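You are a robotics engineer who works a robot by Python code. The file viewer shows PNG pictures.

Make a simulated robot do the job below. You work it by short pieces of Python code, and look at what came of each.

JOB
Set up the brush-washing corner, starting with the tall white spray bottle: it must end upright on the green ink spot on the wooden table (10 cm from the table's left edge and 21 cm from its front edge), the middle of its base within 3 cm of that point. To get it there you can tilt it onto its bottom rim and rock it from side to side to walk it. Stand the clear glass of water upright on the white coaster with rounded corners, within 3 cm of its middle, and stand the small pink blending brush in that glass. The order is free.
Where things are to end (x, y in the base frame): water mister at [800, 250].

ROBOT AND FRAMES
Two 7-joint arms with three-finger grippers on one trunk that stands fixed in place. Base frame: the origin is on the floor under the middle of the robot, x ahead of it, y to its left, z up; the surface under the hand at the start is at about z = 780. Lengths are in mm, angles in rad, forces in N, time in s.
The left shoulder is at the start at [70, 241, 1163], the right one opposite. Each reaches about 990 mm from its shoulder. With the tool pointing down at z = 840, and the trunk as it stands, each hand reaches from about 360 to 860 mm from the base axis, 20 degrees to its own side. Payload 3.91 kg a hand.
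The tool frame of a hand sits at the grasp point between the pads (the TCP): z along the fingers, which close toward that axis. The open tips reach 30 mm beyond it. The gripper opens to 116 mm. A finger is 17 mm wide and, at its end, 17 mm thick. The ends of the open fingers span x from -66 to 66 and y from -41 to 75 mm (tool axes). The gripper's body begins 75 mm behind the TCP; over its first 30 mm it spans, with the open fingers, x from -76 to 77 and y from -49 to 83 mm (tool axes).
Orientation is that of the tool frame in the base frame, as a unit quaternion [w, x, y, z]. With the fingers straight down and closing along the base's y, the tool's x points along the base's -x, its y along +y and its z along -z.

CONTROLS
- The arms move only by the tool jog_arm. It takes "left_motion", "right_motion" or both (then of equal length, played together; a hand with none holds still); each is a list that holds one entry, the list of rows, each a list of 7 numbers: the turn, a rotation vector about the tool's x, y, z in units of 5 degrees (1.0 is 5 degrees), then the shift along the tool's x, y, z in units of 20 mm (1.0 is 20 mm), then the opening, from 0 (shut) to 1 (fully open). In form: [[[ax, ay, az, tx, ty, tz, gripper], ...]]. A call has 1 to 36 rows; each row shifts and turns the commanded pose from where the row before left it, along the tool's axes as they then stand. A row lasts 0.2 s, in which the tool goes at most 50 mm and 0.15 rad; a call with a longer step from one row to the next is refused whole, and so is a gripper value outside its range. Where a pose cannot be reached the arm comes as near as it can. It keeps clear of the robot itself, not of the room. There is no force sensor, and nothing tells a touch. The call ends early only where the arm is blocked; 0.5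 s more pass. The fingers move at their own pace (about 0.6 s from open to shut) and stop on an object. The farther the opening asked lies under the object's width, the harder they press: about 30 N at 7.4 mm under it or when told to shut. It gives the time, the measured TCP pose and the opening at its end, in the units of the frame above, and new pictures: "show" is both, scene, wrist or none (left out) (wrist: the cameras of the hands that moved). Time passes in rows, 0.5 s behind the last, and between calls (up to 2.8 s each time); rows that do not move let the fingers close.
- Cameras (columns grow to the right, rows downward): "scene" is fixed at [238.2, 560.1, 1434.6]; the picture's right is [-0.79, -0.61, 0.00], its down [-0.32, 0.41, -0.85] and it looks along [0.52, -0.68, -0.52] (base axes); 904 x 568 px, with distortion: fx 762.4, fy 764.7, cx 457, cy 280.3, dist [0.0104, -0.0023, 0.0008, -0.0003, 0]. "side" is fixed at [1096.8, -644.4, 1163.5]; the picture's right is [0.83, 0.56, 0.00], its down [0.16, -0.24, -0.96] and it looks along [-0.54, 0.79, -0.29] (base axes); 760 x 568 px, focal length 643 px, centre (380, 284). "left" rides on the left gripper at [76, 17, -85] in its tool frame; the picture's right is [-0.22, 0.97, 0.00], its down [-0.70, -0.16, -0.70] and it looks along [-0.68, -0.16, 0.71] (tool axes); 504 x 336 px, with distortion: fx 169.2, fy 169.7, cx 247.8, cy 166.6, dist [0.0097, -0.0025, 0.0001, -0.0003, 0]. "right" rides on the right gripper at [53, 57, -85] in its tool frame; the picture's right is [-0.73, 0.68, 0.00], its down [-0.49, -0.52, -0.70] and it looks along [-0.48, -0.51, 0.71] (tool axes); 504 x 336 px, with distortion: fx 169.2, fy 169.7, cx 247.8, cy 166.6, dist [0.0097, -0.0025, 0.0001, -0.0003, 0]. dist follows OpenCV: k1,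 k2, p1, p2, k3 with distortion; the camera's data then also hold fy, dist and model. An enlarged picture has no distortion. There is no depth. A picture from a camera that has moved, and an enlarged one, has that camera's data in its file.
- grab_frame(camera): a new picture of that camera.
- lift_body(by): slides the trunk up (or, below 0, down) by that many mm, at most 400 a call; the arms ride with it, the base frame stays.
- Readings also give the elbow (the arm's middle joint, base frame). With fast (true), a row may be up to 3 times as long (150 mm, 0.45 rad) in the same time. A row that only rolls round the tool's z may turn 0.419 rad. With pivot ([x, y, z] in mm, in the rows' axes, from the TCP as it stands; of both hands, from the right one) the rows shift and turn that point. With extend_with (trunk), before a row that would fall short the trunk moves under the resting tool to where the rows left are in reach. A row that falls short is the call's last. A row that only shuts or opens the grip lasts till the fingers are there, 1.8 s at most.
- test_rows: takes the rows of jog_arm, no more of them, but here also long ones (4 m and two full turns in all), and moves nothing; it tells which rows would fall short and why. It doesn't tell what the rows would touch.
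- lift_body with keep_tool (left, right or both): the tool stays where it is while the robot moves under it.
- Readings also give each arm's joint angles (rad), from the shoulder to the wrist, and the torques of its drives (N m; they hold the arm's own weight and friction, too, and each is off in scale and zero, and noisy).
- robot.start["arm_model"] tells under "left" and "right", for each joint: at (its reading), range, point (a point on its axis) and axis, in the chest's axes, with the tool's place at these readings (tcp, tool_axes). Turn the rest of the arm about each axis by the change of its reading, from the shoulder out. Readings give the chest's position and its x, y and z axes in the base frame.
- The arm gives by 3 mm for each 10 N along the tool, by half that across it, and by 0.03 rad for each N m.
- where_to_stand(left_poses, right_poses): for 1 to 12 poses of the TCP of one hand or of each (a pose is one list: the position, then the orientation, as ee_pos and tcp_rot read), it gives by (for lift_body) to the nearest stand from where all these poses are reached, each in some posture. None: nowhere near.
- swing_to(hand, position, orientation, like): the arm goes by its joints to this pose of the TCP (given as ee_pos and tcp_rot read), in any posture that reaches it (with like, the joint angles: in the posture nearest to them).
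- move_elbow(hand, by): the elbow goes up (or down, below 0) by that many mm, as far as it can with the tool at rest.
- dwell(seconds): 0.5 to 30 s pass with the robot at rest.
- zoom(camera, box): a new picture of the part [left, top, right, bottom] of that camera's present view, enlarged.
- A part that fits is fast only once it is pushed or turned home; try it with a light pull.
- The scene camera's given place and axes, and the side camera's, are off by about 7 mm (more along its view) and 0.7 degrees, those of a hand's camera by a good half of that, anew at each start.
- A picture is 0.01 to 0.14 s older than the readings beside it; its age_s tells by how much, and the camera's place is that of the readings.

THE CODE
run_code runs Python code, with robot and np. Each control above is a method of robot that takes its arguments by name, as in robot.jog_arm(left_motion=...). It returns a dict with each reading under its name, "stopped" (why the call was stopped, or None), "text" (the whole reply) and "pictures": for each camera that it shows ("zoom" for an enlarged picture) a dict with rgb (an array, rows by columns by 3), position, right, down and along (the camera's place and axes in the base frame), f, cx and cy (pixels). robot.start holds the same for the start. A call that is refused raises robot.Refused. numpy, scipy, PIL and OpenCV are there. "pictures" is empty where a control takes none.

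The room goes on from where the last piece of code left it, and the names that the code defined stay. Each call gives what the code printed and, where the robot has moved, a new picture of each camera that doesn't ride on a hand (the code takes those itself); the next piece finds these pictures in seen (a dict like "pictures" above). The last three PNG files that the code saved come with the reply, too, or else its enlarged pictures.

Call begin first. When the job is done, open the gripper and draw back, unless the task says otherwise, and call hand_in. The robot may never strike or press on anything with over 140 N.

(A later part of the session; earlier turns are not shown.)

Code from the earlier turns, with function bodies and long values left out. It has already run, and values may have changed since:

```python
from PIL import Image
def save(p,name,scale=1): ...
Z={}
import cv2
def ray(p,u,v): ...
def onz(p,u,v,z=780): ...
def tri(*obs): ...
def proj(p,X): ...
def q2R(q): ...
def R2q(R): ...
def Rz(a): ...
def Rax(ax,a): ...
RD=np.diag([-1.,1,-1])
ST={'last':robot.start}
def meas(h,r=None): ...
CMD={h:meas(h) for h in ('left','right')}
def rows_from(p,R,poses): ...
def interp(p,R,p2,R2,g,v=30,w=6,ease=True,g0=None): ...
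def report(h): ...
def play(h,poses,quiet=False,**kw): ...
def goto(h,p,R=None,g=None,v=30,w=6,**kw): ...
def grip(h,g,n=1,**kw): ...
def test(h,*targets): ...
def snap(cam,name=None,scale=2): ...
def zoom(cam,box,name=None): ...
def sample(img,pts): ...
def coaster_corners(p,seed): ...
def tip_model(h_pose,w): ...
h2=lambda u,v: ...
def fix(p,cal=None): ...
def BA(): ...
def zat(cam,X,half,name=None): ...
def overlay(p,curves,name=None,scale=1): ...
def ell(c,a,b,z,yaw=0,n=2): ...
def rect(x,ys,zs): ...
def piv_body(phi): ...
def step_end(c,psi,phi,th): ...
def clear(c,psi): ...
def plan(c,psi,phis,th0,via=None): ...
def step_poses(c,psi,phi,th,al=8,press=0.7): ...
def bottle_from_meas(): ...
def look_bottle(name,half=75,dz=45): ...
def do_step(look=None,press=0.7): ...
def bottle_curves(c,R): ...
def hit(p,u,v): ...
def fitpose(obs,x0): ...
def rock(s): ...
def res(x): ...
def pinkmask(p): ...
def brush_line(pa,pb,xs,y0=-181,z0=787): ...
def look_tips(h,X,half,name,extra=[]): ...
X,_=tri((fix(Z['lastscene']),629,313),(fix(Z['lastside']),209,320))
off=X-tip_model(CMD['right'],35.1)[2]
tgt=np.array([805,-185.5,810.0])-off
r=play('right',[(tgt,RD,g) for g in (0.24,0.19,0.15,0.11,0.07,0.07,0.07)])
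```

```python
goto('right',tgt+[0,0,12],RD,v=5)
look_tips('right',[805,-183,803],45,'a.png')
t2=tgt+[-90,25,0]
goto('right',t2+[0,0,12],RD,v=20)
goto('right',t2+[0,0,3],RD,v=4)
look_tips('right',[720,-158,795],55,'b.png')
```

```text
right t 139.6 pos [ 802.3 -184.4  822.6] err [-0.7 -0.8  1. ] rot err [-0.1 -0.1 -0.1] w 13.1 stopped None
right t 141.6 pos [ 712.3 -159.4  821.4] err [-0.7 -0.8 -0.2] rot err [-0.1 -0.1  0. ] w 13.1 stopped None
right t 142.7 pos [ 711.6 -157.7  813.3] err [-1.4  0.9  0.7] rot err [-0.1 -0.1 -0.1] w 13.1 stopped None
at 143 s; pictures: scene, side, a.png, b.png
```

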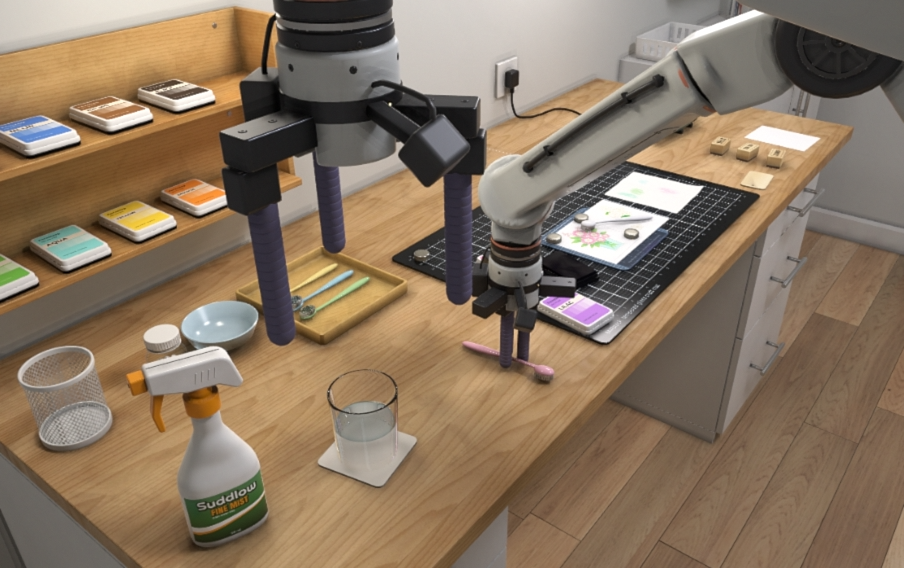

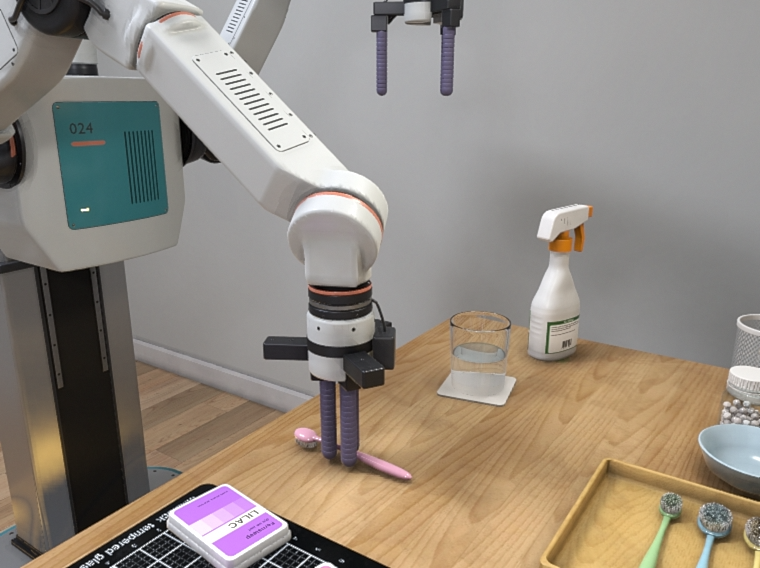

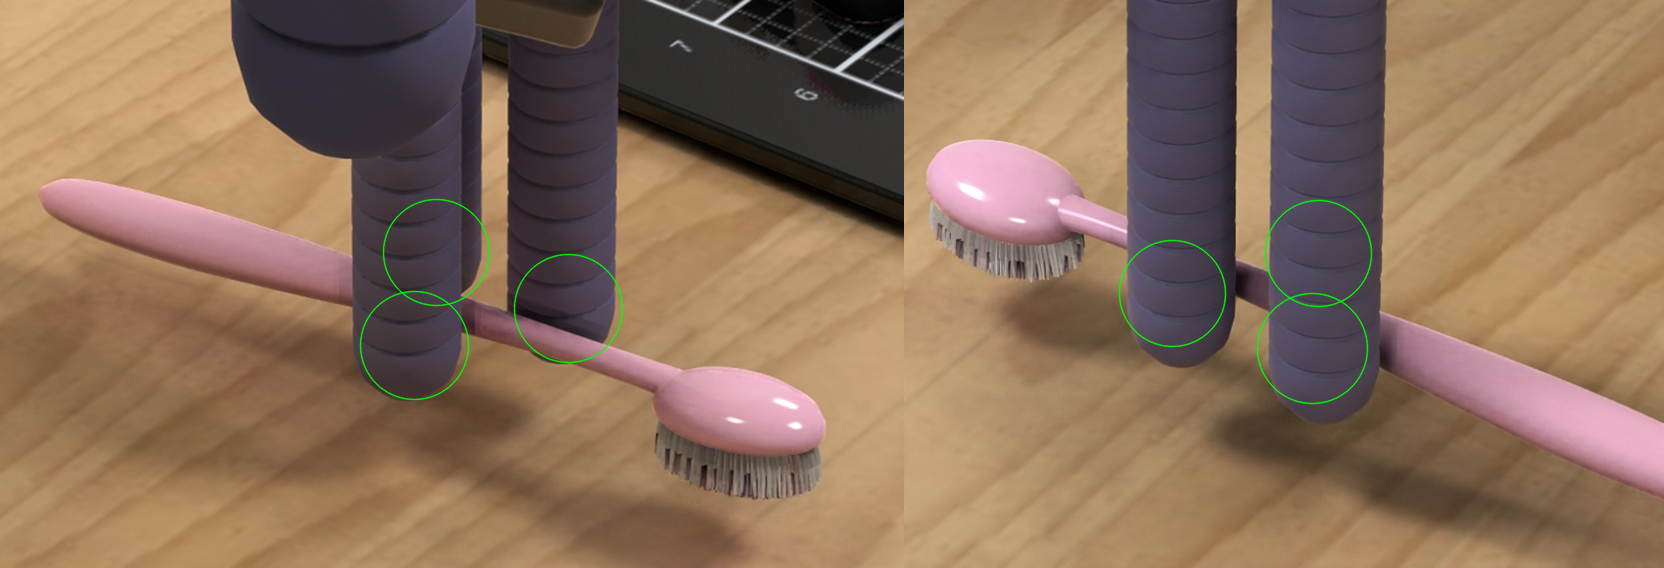

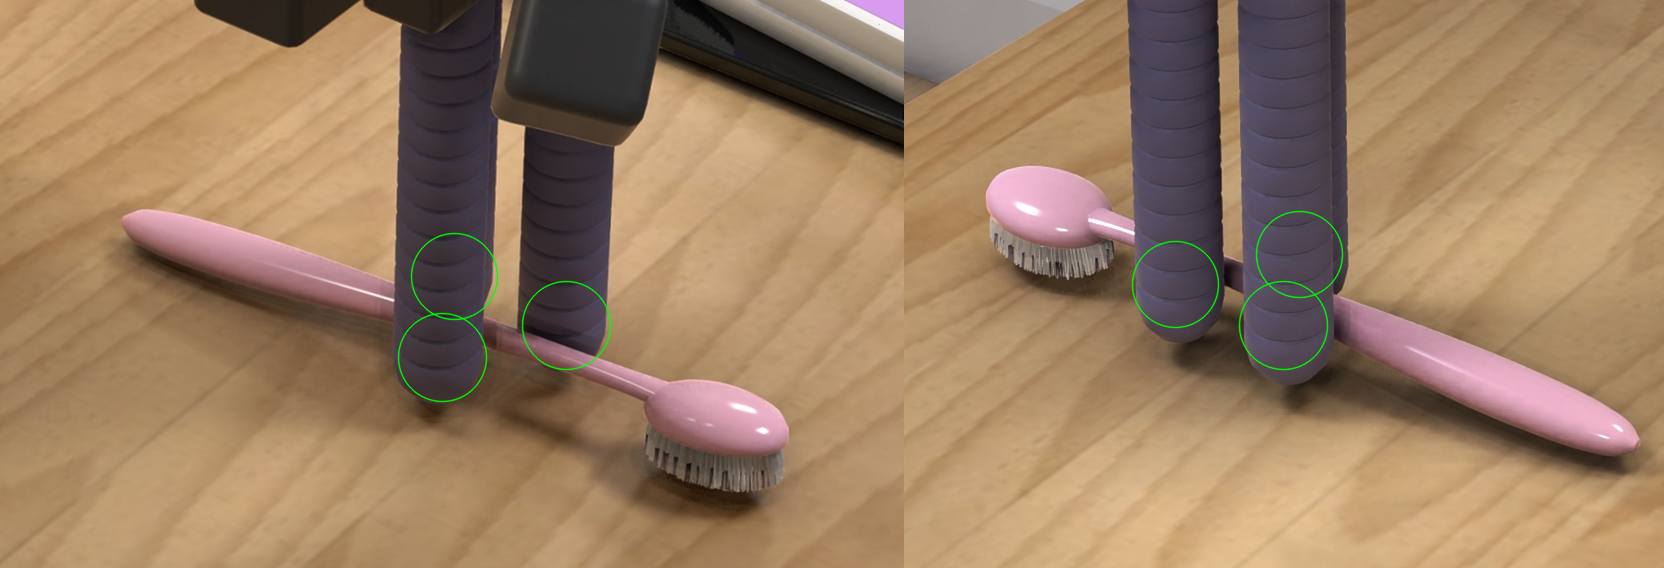

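```python
r=goto('right',t2+[0,0,0.3],RD,v=2); print(r['right_joint torques'])
play('right',[(t2+[0,0,0.3],RD,g) for g in (0.11,0.15,0.2,0.26,0.32,0.32)])
goto('right',t2+[0,0,40],RD,v=12)
goto('right',t2+[20,0,75],RD,v=20)
Z['b3']=zat('scene',[724,-157,786],58);Z['b4']=zat('side',[724,-157,786],58)
Image.fromarray(np.hstack([Z['b3']['rgb'][:568],Z['b4']['rgb']])).save('a.png')
BL=brush_line(Z['b3'],Z['b4'],np.arange(655,795,10.),y0=-156); print(BL)
for yaw in (20,35,50,65):
    for lean in (20,30):
        R=Rz(yaw)@Rax([0,1,0],-(90-lean))@RD
        print(yaw,lean,end=' ');test('right',([740,-150,960],RD),([700,-60,1000],R),([752,90,1000],R),([752,90,890],R))
```

```text
right t 143.5 pos [ 713.  -158.2  811.4] err [-0.   0.4  1.5] rot err [-0.1 -0.2  0. ] w 13.1 stopped None
[40.84, 3.38, -0.14, -7.87, -0.15, -0.24, -0.11]
right t 145.3 pos [ 713.3 -157.3  810.9] err [0.3 1.3 1. ] rot err [ 0.  -0.3  0. ] w 37.1 stopped None
right t 146.6 pos [ 712.7 -158.3  851.2] err [-0.3  0.3  1.6] rot err [ 0.2 -0.3 -0.1] w 37.1 stopped None
right t 147.9 pos [ 732.8 -158.2  885.8] err [-0.2  0.4  1.2] rot err [ 0.2 -0.3 -0.1] w 37.1 stopped None
[[ 655.  -157.5  791.     5.7    6.1]
 [ 665.  -155.8  791.     5.2    5.9]
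 [ 675.  -166.   798.8    0.     5.6]
 [ 685.  -155.5  790.8    1.6    2. ]
 [ 695.  -155.   790.2    1.5    2.1]
 [ 705.  -155.   789.8    1.7    2.3]
 [ 715.  -154.5  789.2    1.9    2.7]
 [ 725.  -154.2  788.5    2.4    3.2]
 [ 735.  -154.   787.8    2.8    3.6]
 [ 745.  -153.5  786.8    3.2    4.1]
 [ 755.  -153.2  785.8    3.4    4.5]
 [ 765.  -152.8  785.     3.7    4.6]
 [ 775.  -152.5  784.2    3.6    4.5]
 [ 785.  -152.   783.2    3.     3.8]]
20 20 every row is in reach
20 30 every row is in reach
35 20 every row is in reach
35 30 every row is in reach
50 20 every row is in reach
50 30 every row is in reach
65 20 every row is in reach
65 30 every row is in reach
at 148 s; pictures: scene, side, a.png
```

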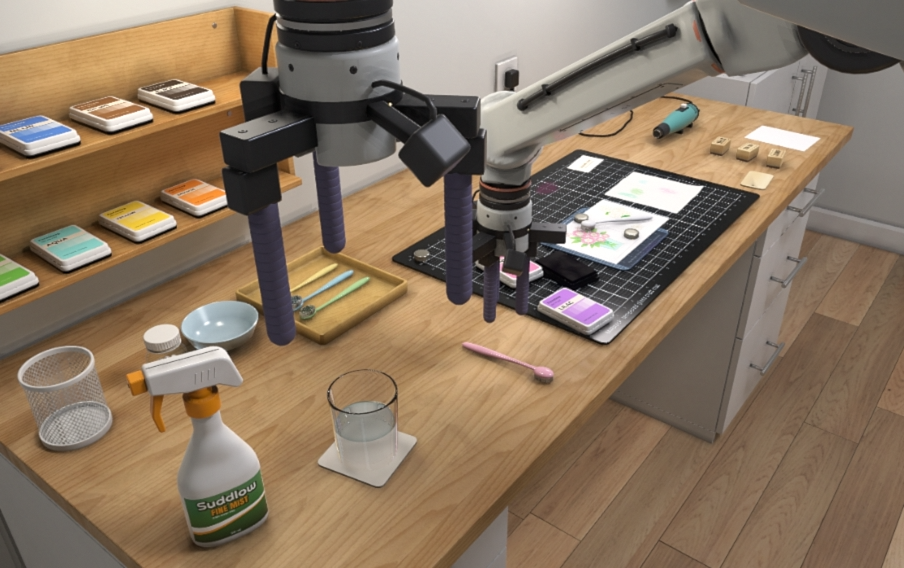

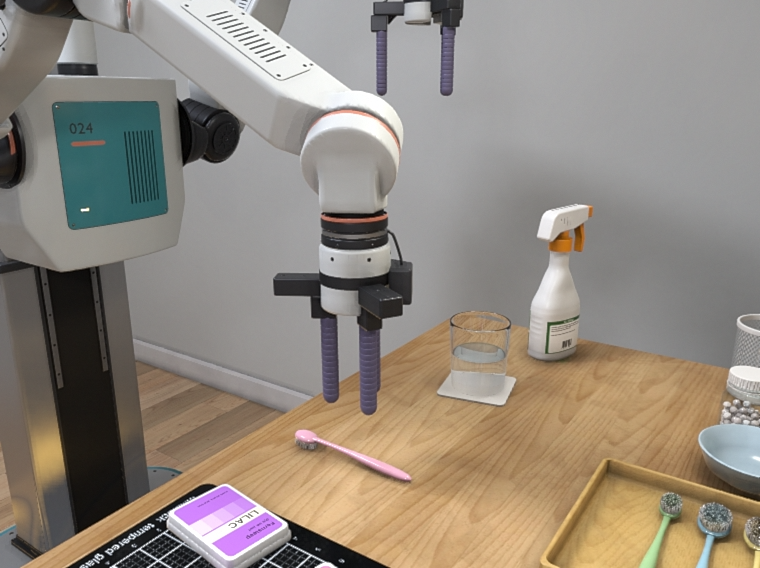

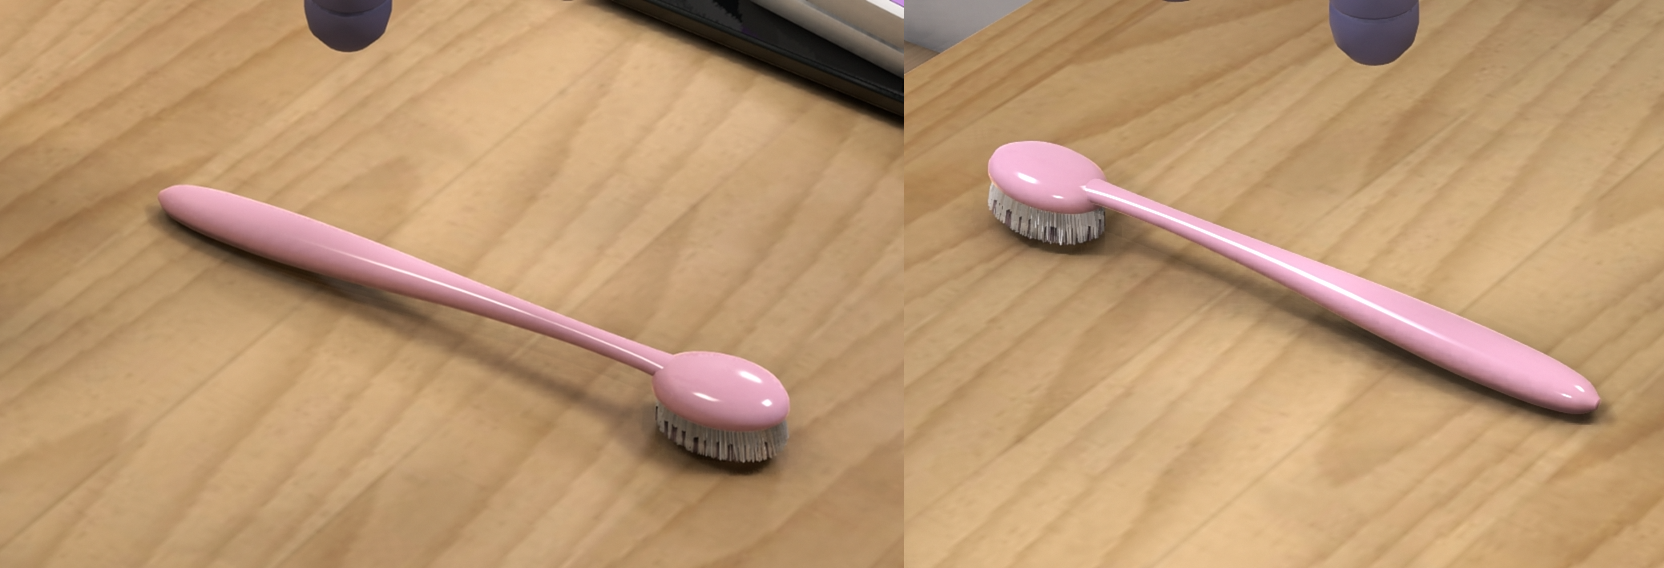

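```python
BT,_=tri((fix(Z['b3']),158,200),(fix(Z['b4']),695,400)); BH,_=tri((fix(Z['b3']),789,407),(fix(Z['b4']),85,165)); print(BT,BH)
goto('right',[750,-156.8,840],RD,v=15)
r=goto('right',[750,-156.8,811],RD,v=6); print(r['right_joint torques'])
look_tips('right',[750,-156,795],40,'a.png')
```

```text
[ 793.8 -149.5  781.4] [ 646.4 -159.6  790.4]
right t 149.2 pos [ 749.9 -158.   841.9] err [-0.1 -1.2  1.9] rot err [ 0.1 -0.3  0. ] w 37.1 stopped None
right t 151.1 pos [ 748.6 -155.9  813.2] err [-1.4  0.9  2.2] rot err [ 0.1 -0.3  0. ] w 37.1 stopped None
[43.08, 3.07, -0.04, -8.91, 0.0, -0.18, -0.1]
at 151 s; pictures: scene, side, a.png
```

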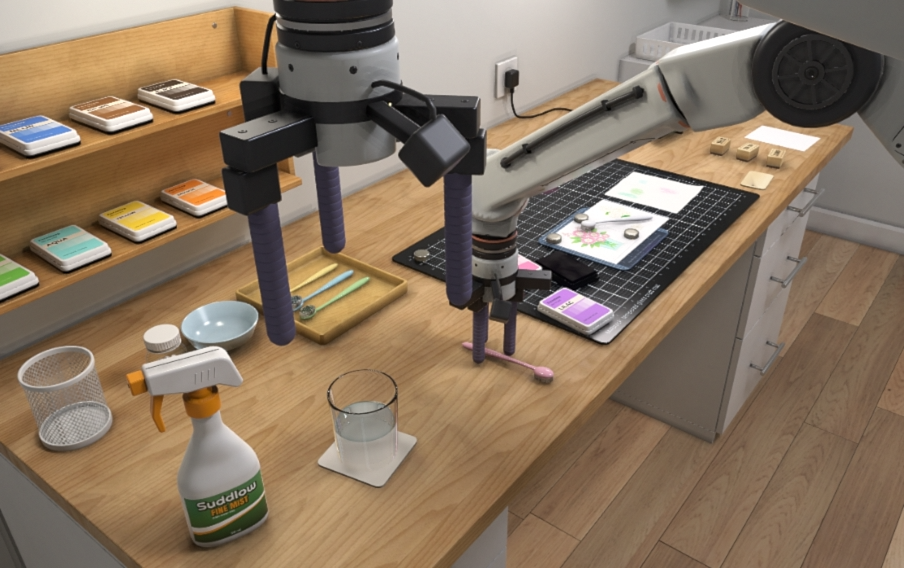

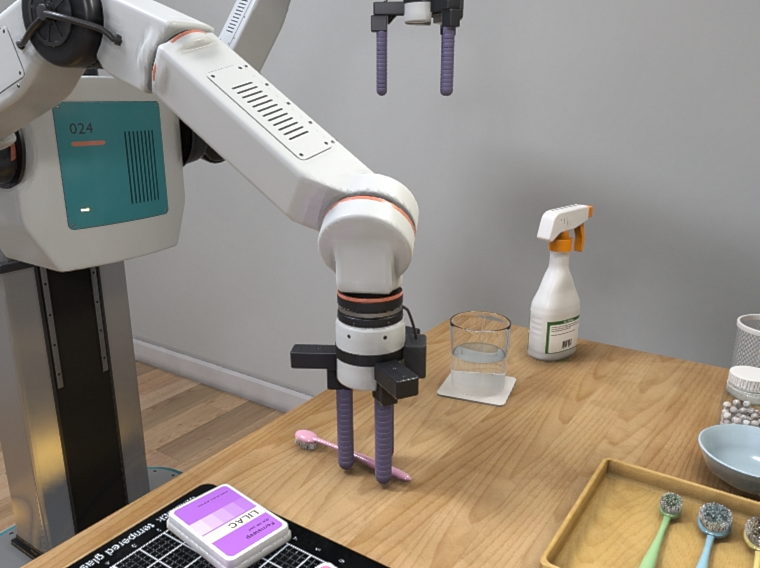

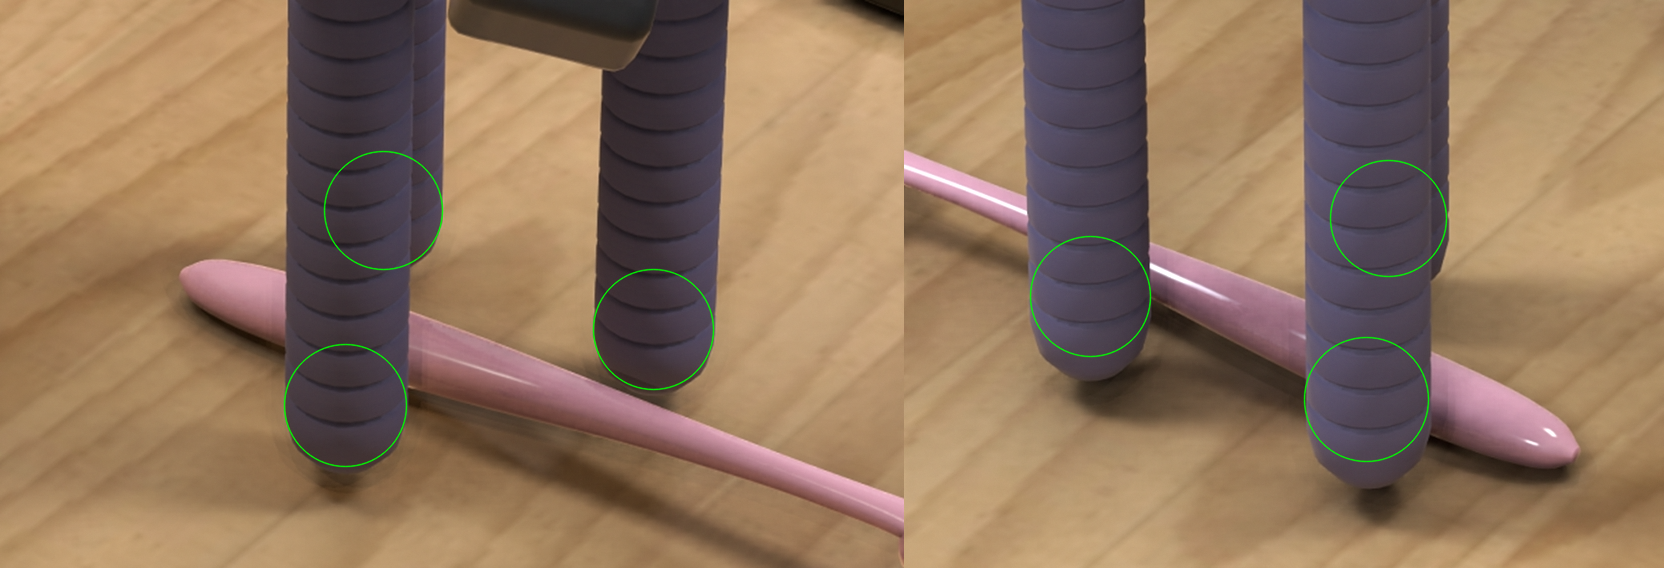

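```python
X,_=tri((fix(Z['lastscene']),654,330),(fix(Z['lastside']),186,321)); off=X-tip_model(CMD['right'],37.1)[2]; print(X,off)
t3=np.array([750,-156.8,808.7])
r=goto('right',t3,RD,v=2); print(r['right_joint torques'])
r=play('right',[(t3,RD,g) for g in (0.26,0.21,0.17,0.13,0.09,0.09,0.09)]); print(r['right_joint torques'])
look_tips('right',[730,-156,795],55,'a.png')
goto('right',t3+[0,0,25],RD,v=6)
look_tips('right',[725,-156,815],58,'b.png')
```

```text
[ 726.9 -171.8  789.4] [ 0.3 -1.4 -0.1]
right t 151.7 pos [ 748.9 -157.9  810.2] err [-1.1 -1.1  1.5] rot err [ 0.2 -0.3  0. ] w 37.1 stopped None
[44.16, 1.72, -0.04, -8.68, -0.1, -0.03, -0.11]
right t 154.1 pos [ 749.4 -157.7  810.5] err [-0.6 -0.9  1.8] rot err [-0.2 -0.1  0. ] w 16.9 stopped None
[43.15, 2.55, 0.0, -8.46, -0.04, -0.15, -0.1]
right t 155.8 pos [ 750.4 -157.8  835.2] err [ 0.4 -1.   1.5] rot err [-0.2 -0.1 -0.1] w 16.9 stopped None
at 156 s; pictures: scene, side, a.png, b.png
```

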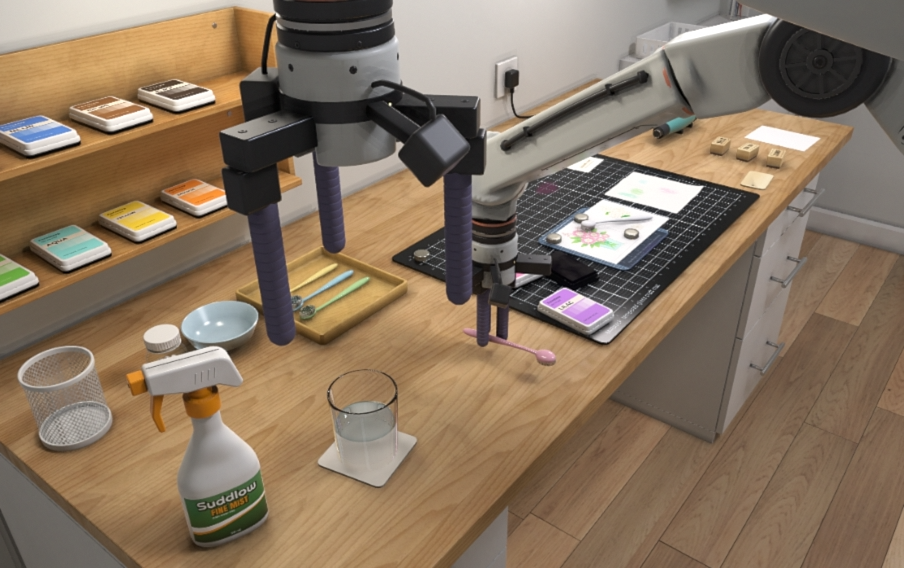

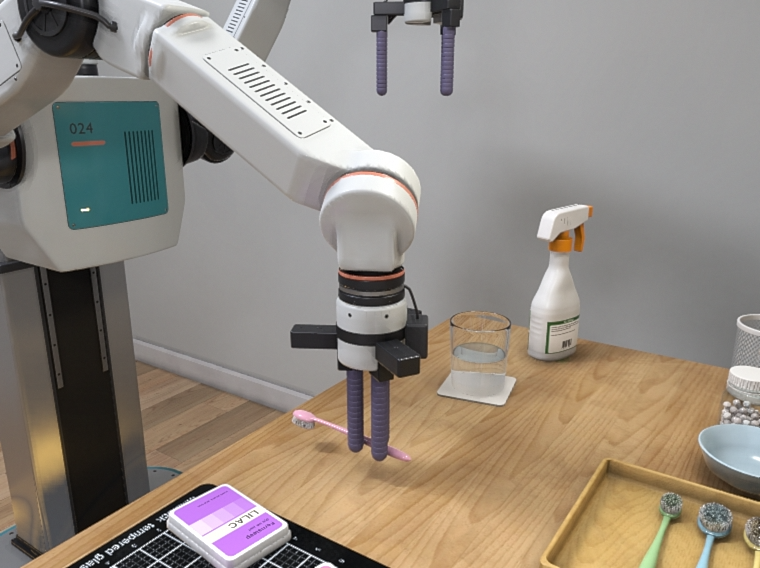

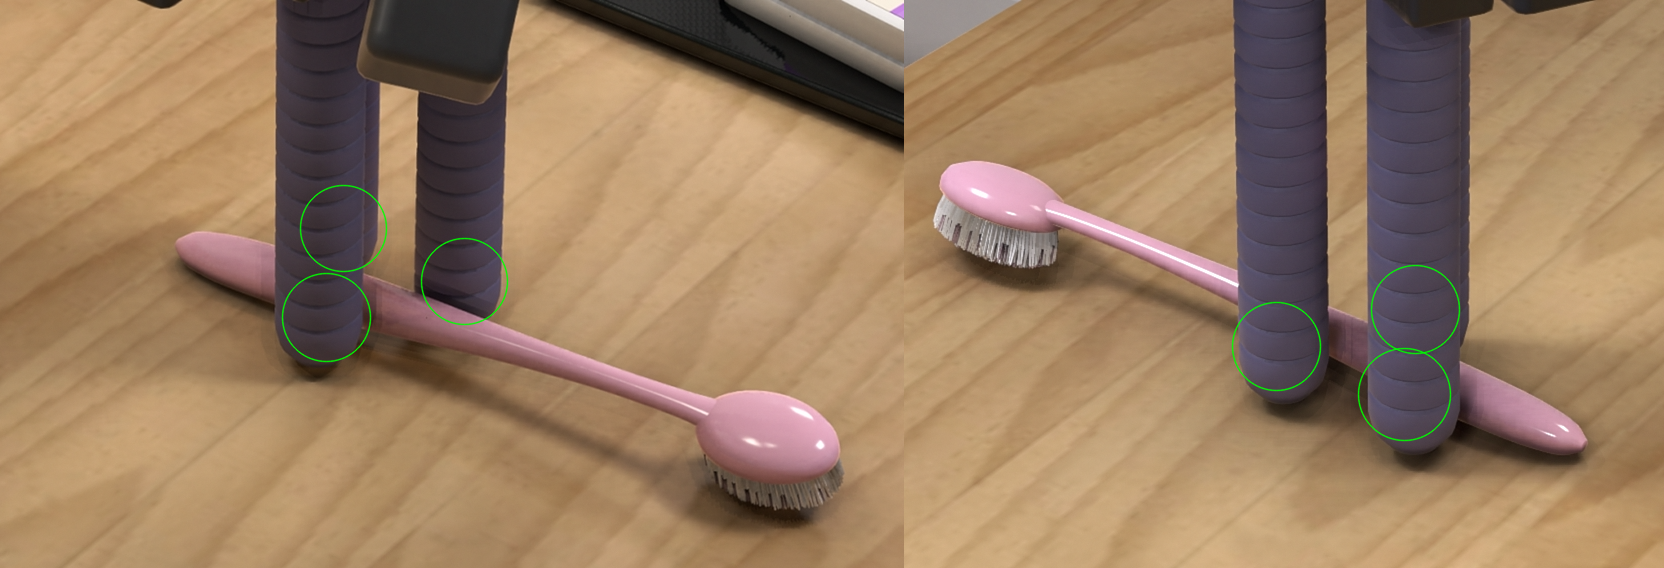

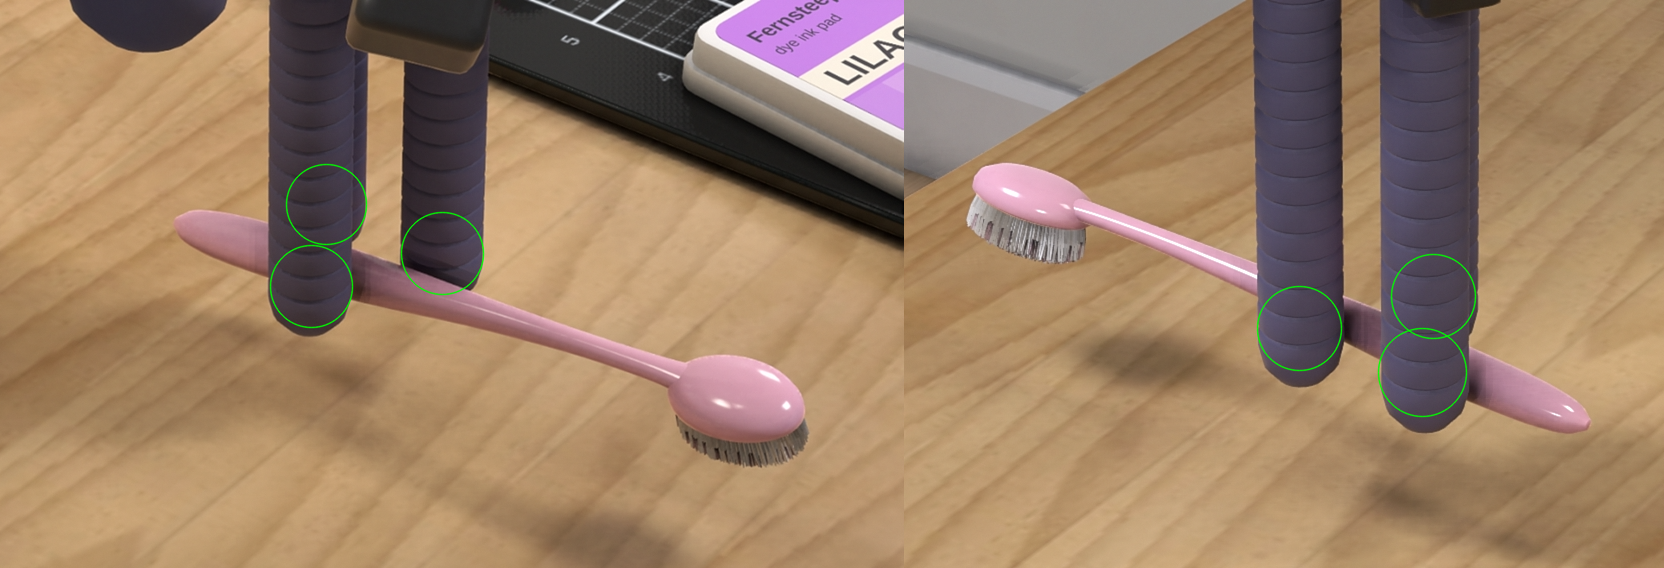

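```python
za,zb=fix(Z['lastscene']),fix(Z['lastside'])
bt,e1=tri((za,174,225),(zb,685,424)); bh,e2=tri((za,804,410),(zb,70,180)); print(bt,e1,bh,e2)
pT=CMD['right'][0]+off
BTt,BHt=RD.T@(bt-pT),RD.T@(bh-pT); print(BTt,BHt)
RF=Rz(35)@Rax([0,1,0],-(90-20.5))@RD
goto('right',[745,-150,950],RD,v=25)
r=goto('right',[705,-50,1015],RF,v=25,w=5); print(r['right_joint angles'],r['right_elbow'],r['chest position'])
p=CMD['right'][0]
look_tips('right',p+[0,0,-30],85,'a.png',[[p+RF@BTt],[p+RF@BHt]])
```

```text
[ 793.8 -151.4  804.8] [0.0, 0.0] [ 646.1 -161.2  817.5] [0.1, 0.1]
[-43.4   6.9  28.8] [104.2  -2.9  16. ]
right t 157.5 pos [ 743.7 -150.5  952.6] err [-1.3 -0.5  2.6] rot err [-0.2 -0.1  0. ] w 16.9 stopped None
right t 162.6 pos [ 702.6  -50.9 1016.1] err [-2.4 -0.9  1.1] rot err [ 0.1 -0.1  0. ] w 16.8 stopped None
[2.459, 0.447, 0.487, 2.014, -0.449, 0.49, -0.583] [305.7, -384.9, 1340.2] [4.6, 0.5, 1092.5]
at 163 s; pictures: scene, side, a.png
```

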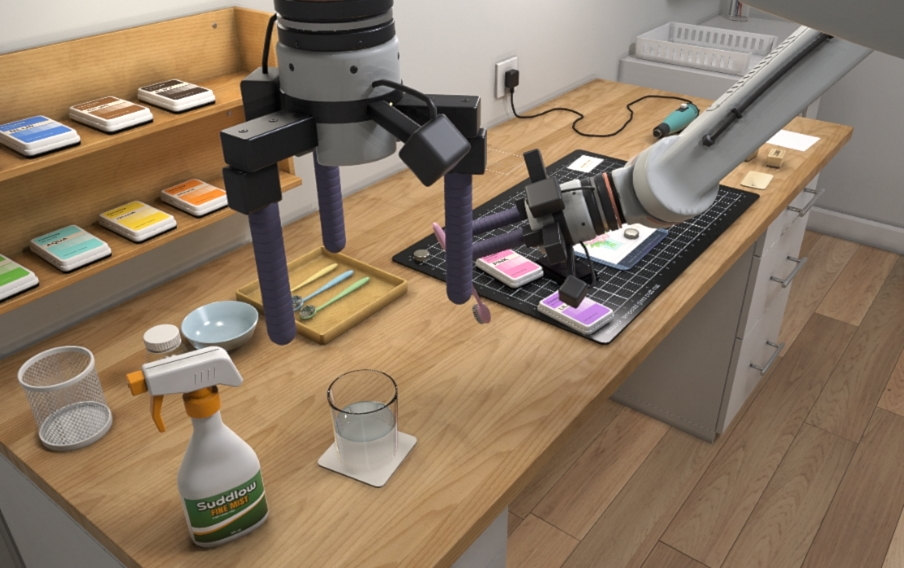

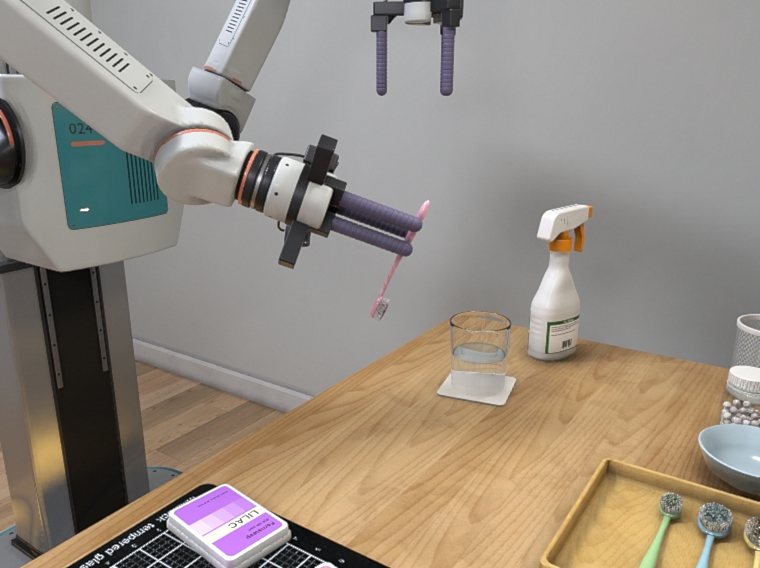

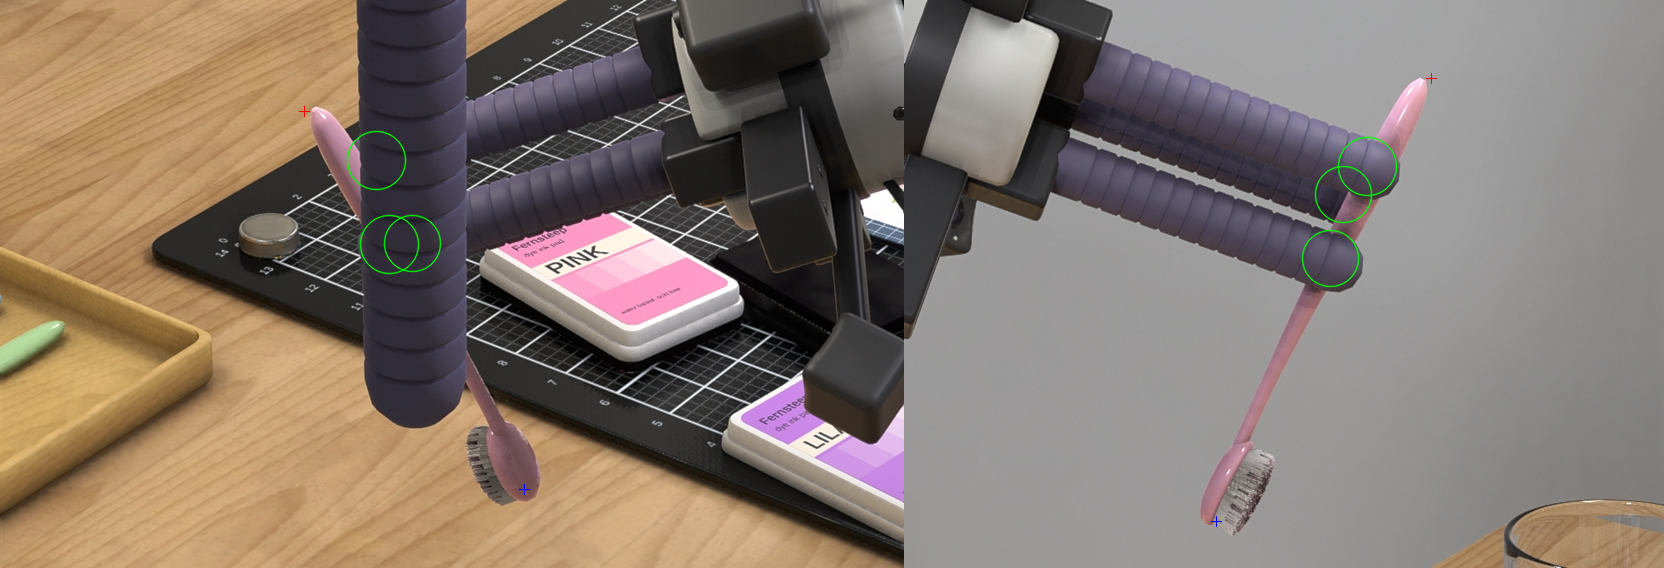

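```python
za,zb=fix(Z['lastscene']),fix(Z['lastside'])
bt,e1=tri((za,315,107),(zb,519,78)); bh,e2=tri((za,531,500),(zb,306,523)); print(bt,e1,bh,e2, bt-(p+RF@BTt), bh-(p+RF@BHt))
dH,dT=bh-p,bt-p
G=np.array([751.5,90.5,0]);hv=Rz(35)@[1,0,0];lv=Rz(35)@[0,1,0]
Hxy=G-19*hv+1*lv
pF=Hxy+[0,0,799.5]-dH; print('final tcp',pF)
goto('right',pF+[0,0,110],RF,v=20)
r=goto('right',pF+[0,0,85],RF,v=10); print(r['right_joint angles'],r['right_elbow'],r['left_ee_pos'])
p=CMD['right'][0]
rimc=ell(G,39.4,39.4,874)
look_tips('right',[755,92,905],95,'a.png',[[p+dT],[p+dH],rimc])
snap('right','b.png');
```

```text
[ 734.5  -23.4 1045.9] [0.2, 0.2] [685.6 -63.  909.9] [0.2, 0.2] [-1.1 -3.2  0.3] [-3.5  1.7 -1.9]
final tcp [754.8  93.4 904.6]
right t 165.2 pos [ 754.3   94.1 1015.3] err [-0.5  0.7  0.7] rot err [ 0.  -0.1  0.1] w 16.8 stopped None
right t 166.4 pos [754.3  93.3 991.2] err [-0.5 -0.1  1.6] rot err [ 0.1 -0.1  0. ] w 16.8 stopped None
[2.307, 0.047, 0.571, 1.703, -0.25, 0.522, -0.522] [361.8, -243.2, 1324.6] [561.4, 260.0, 1186.2]
at 166 s; pictures: scene, side, a.png, b.png
```

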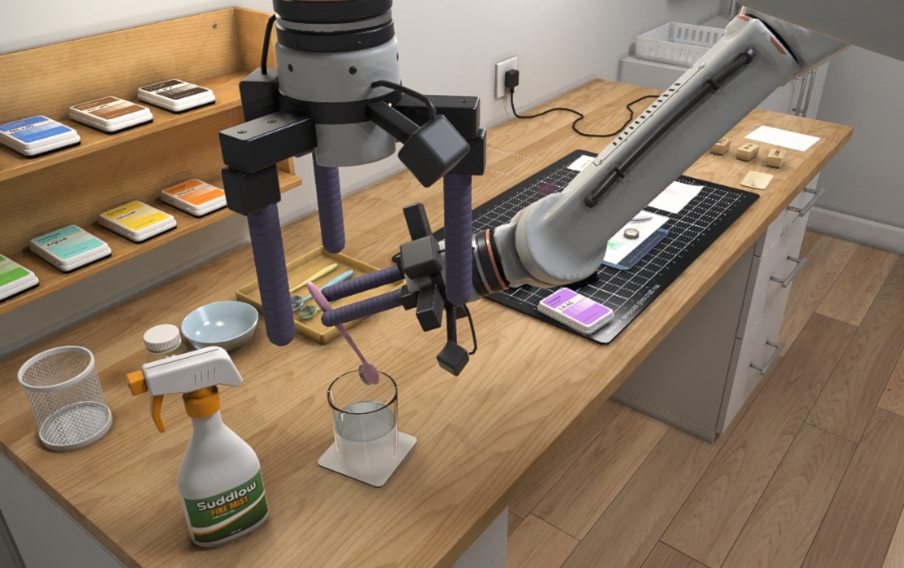

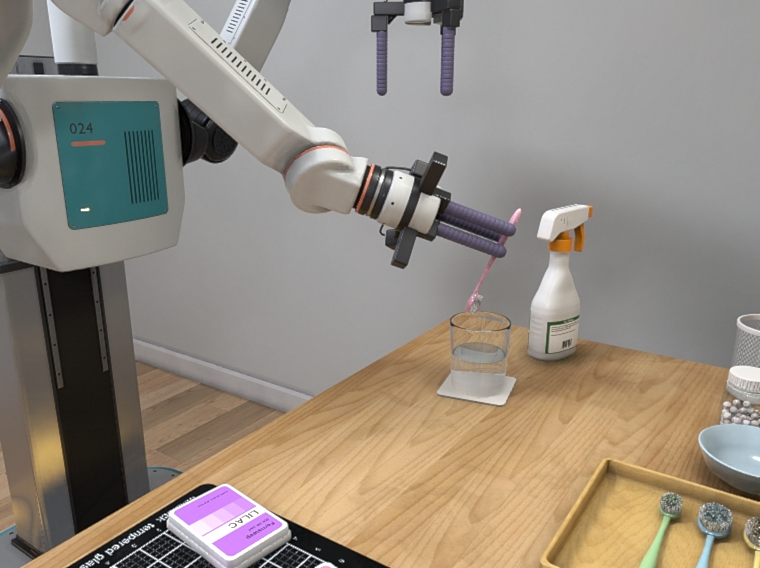

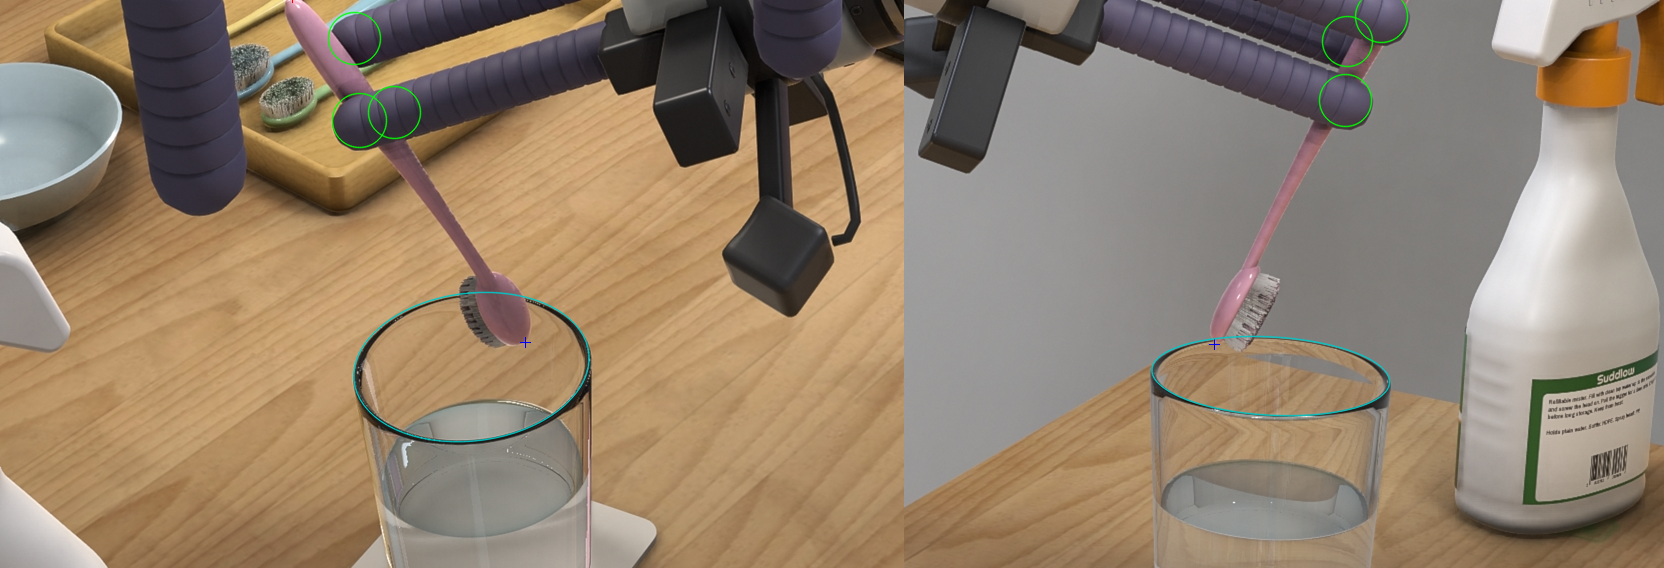

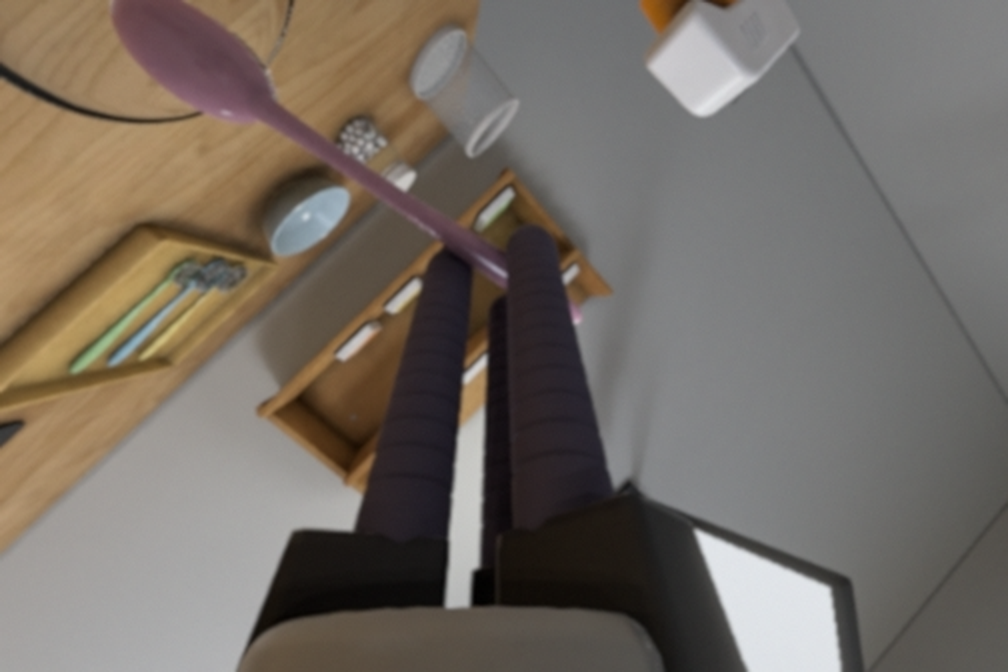

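```python
pF=pF-1.5*hv
r=goto('right',pF+[0,0,8],RF,v=9); print(r['right_joint torques'],r['right_elbow'])
p=CMD['right'][0]
look_tips('right',[750,90,860],90,'a.png',[[p+dT],[p+dH],rimc,ell(G,33,33,794)])
snap('left','b.png');
```

```text
right t 169.3 pos [753.8  91.8 913.9] err [ 0.2 -0.8  1.3] rot err [ 0.  -0.1  0.1] w 16.8 stopped None
[37.7, 5.54, 7.58, -6.6, -0.39, 0.89, -0.02] [394.2, -233.9, 1273.4]
at 169 s; pictures: scene, side, a.png, b.png
```

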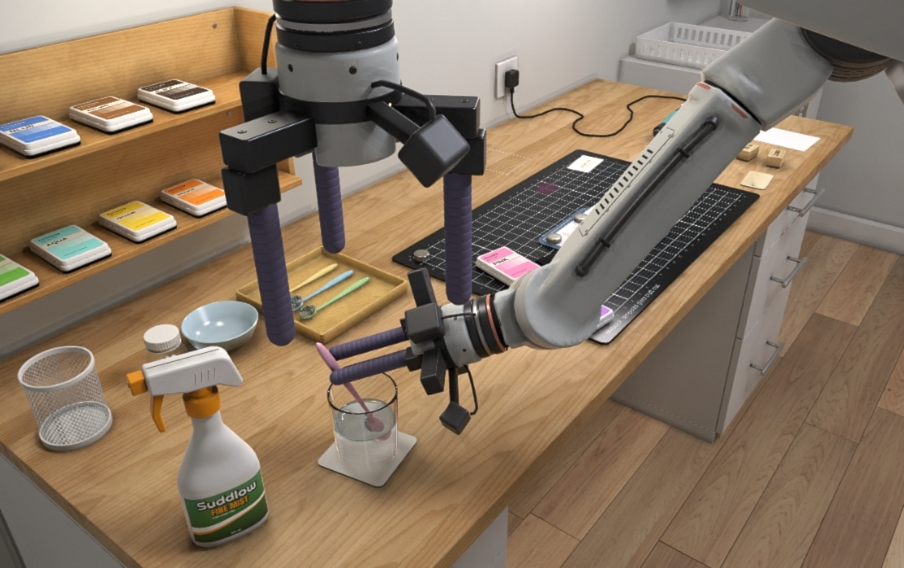

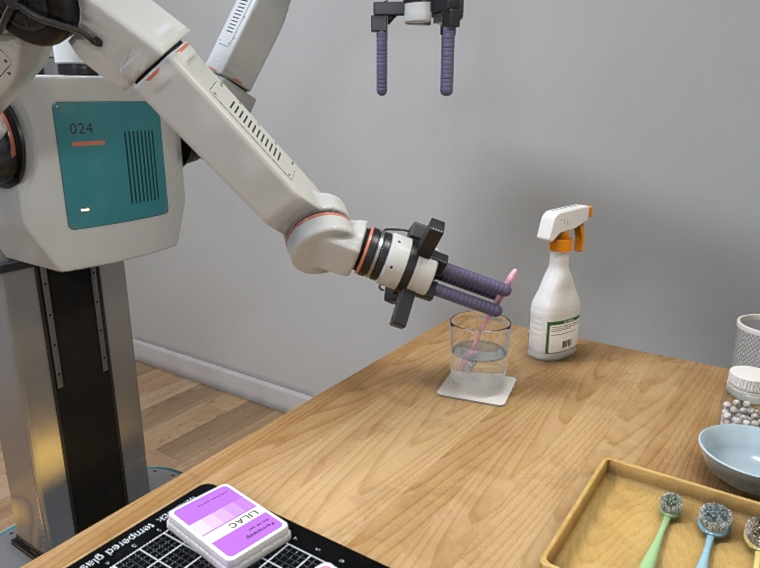

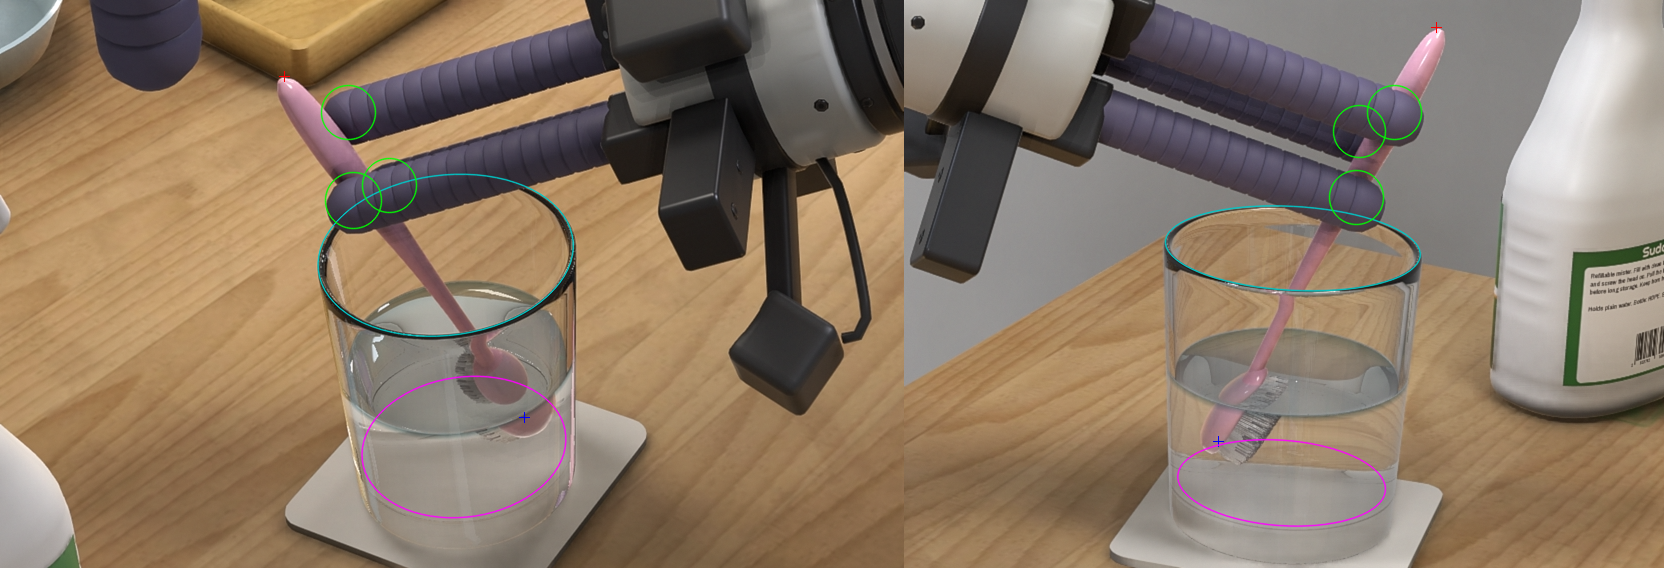

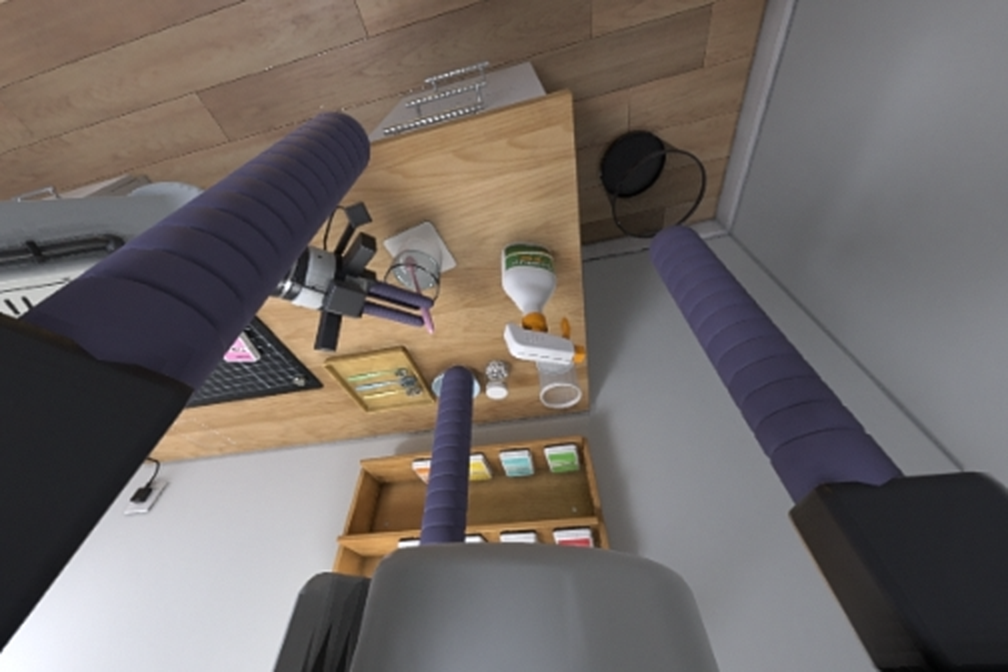

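```python
r=goto('right',pF+[0,0,-0.5],RF,v=2.5); print(r['right_joint torques'])
p=CMD['right'][0]
look_tips('right',[755,92,860],85,'a.png',[[p+dT],[p+dH],rimc])
for w in (16.8,27):
    Ts=tip_model((p,RF),w)
    print(w,[round(min(np.linalg.norm(rimc-(t-RF[:,2]*s),axis=1).min() for s in range(0,100,2))-8.5,1) for t in Ts])
```

```text
right t 171.0 pos [750.9  92.7 905.8] err [-2.7  0.1  1.7] rot err [ 0.  -0.1  0.1] w 16.8 stopped None
[37.14, 4.37, 7.24, -6.47, -0.23, 0.89, -0.07]
16.8 [np.float64(16.4), np.float64(29.2), np.float64(13.2)]
27 [np.float64(15.2), np.float64(32.7), np.float64(12.1)]
at 171 s; pictures: scene, side, a.png
```

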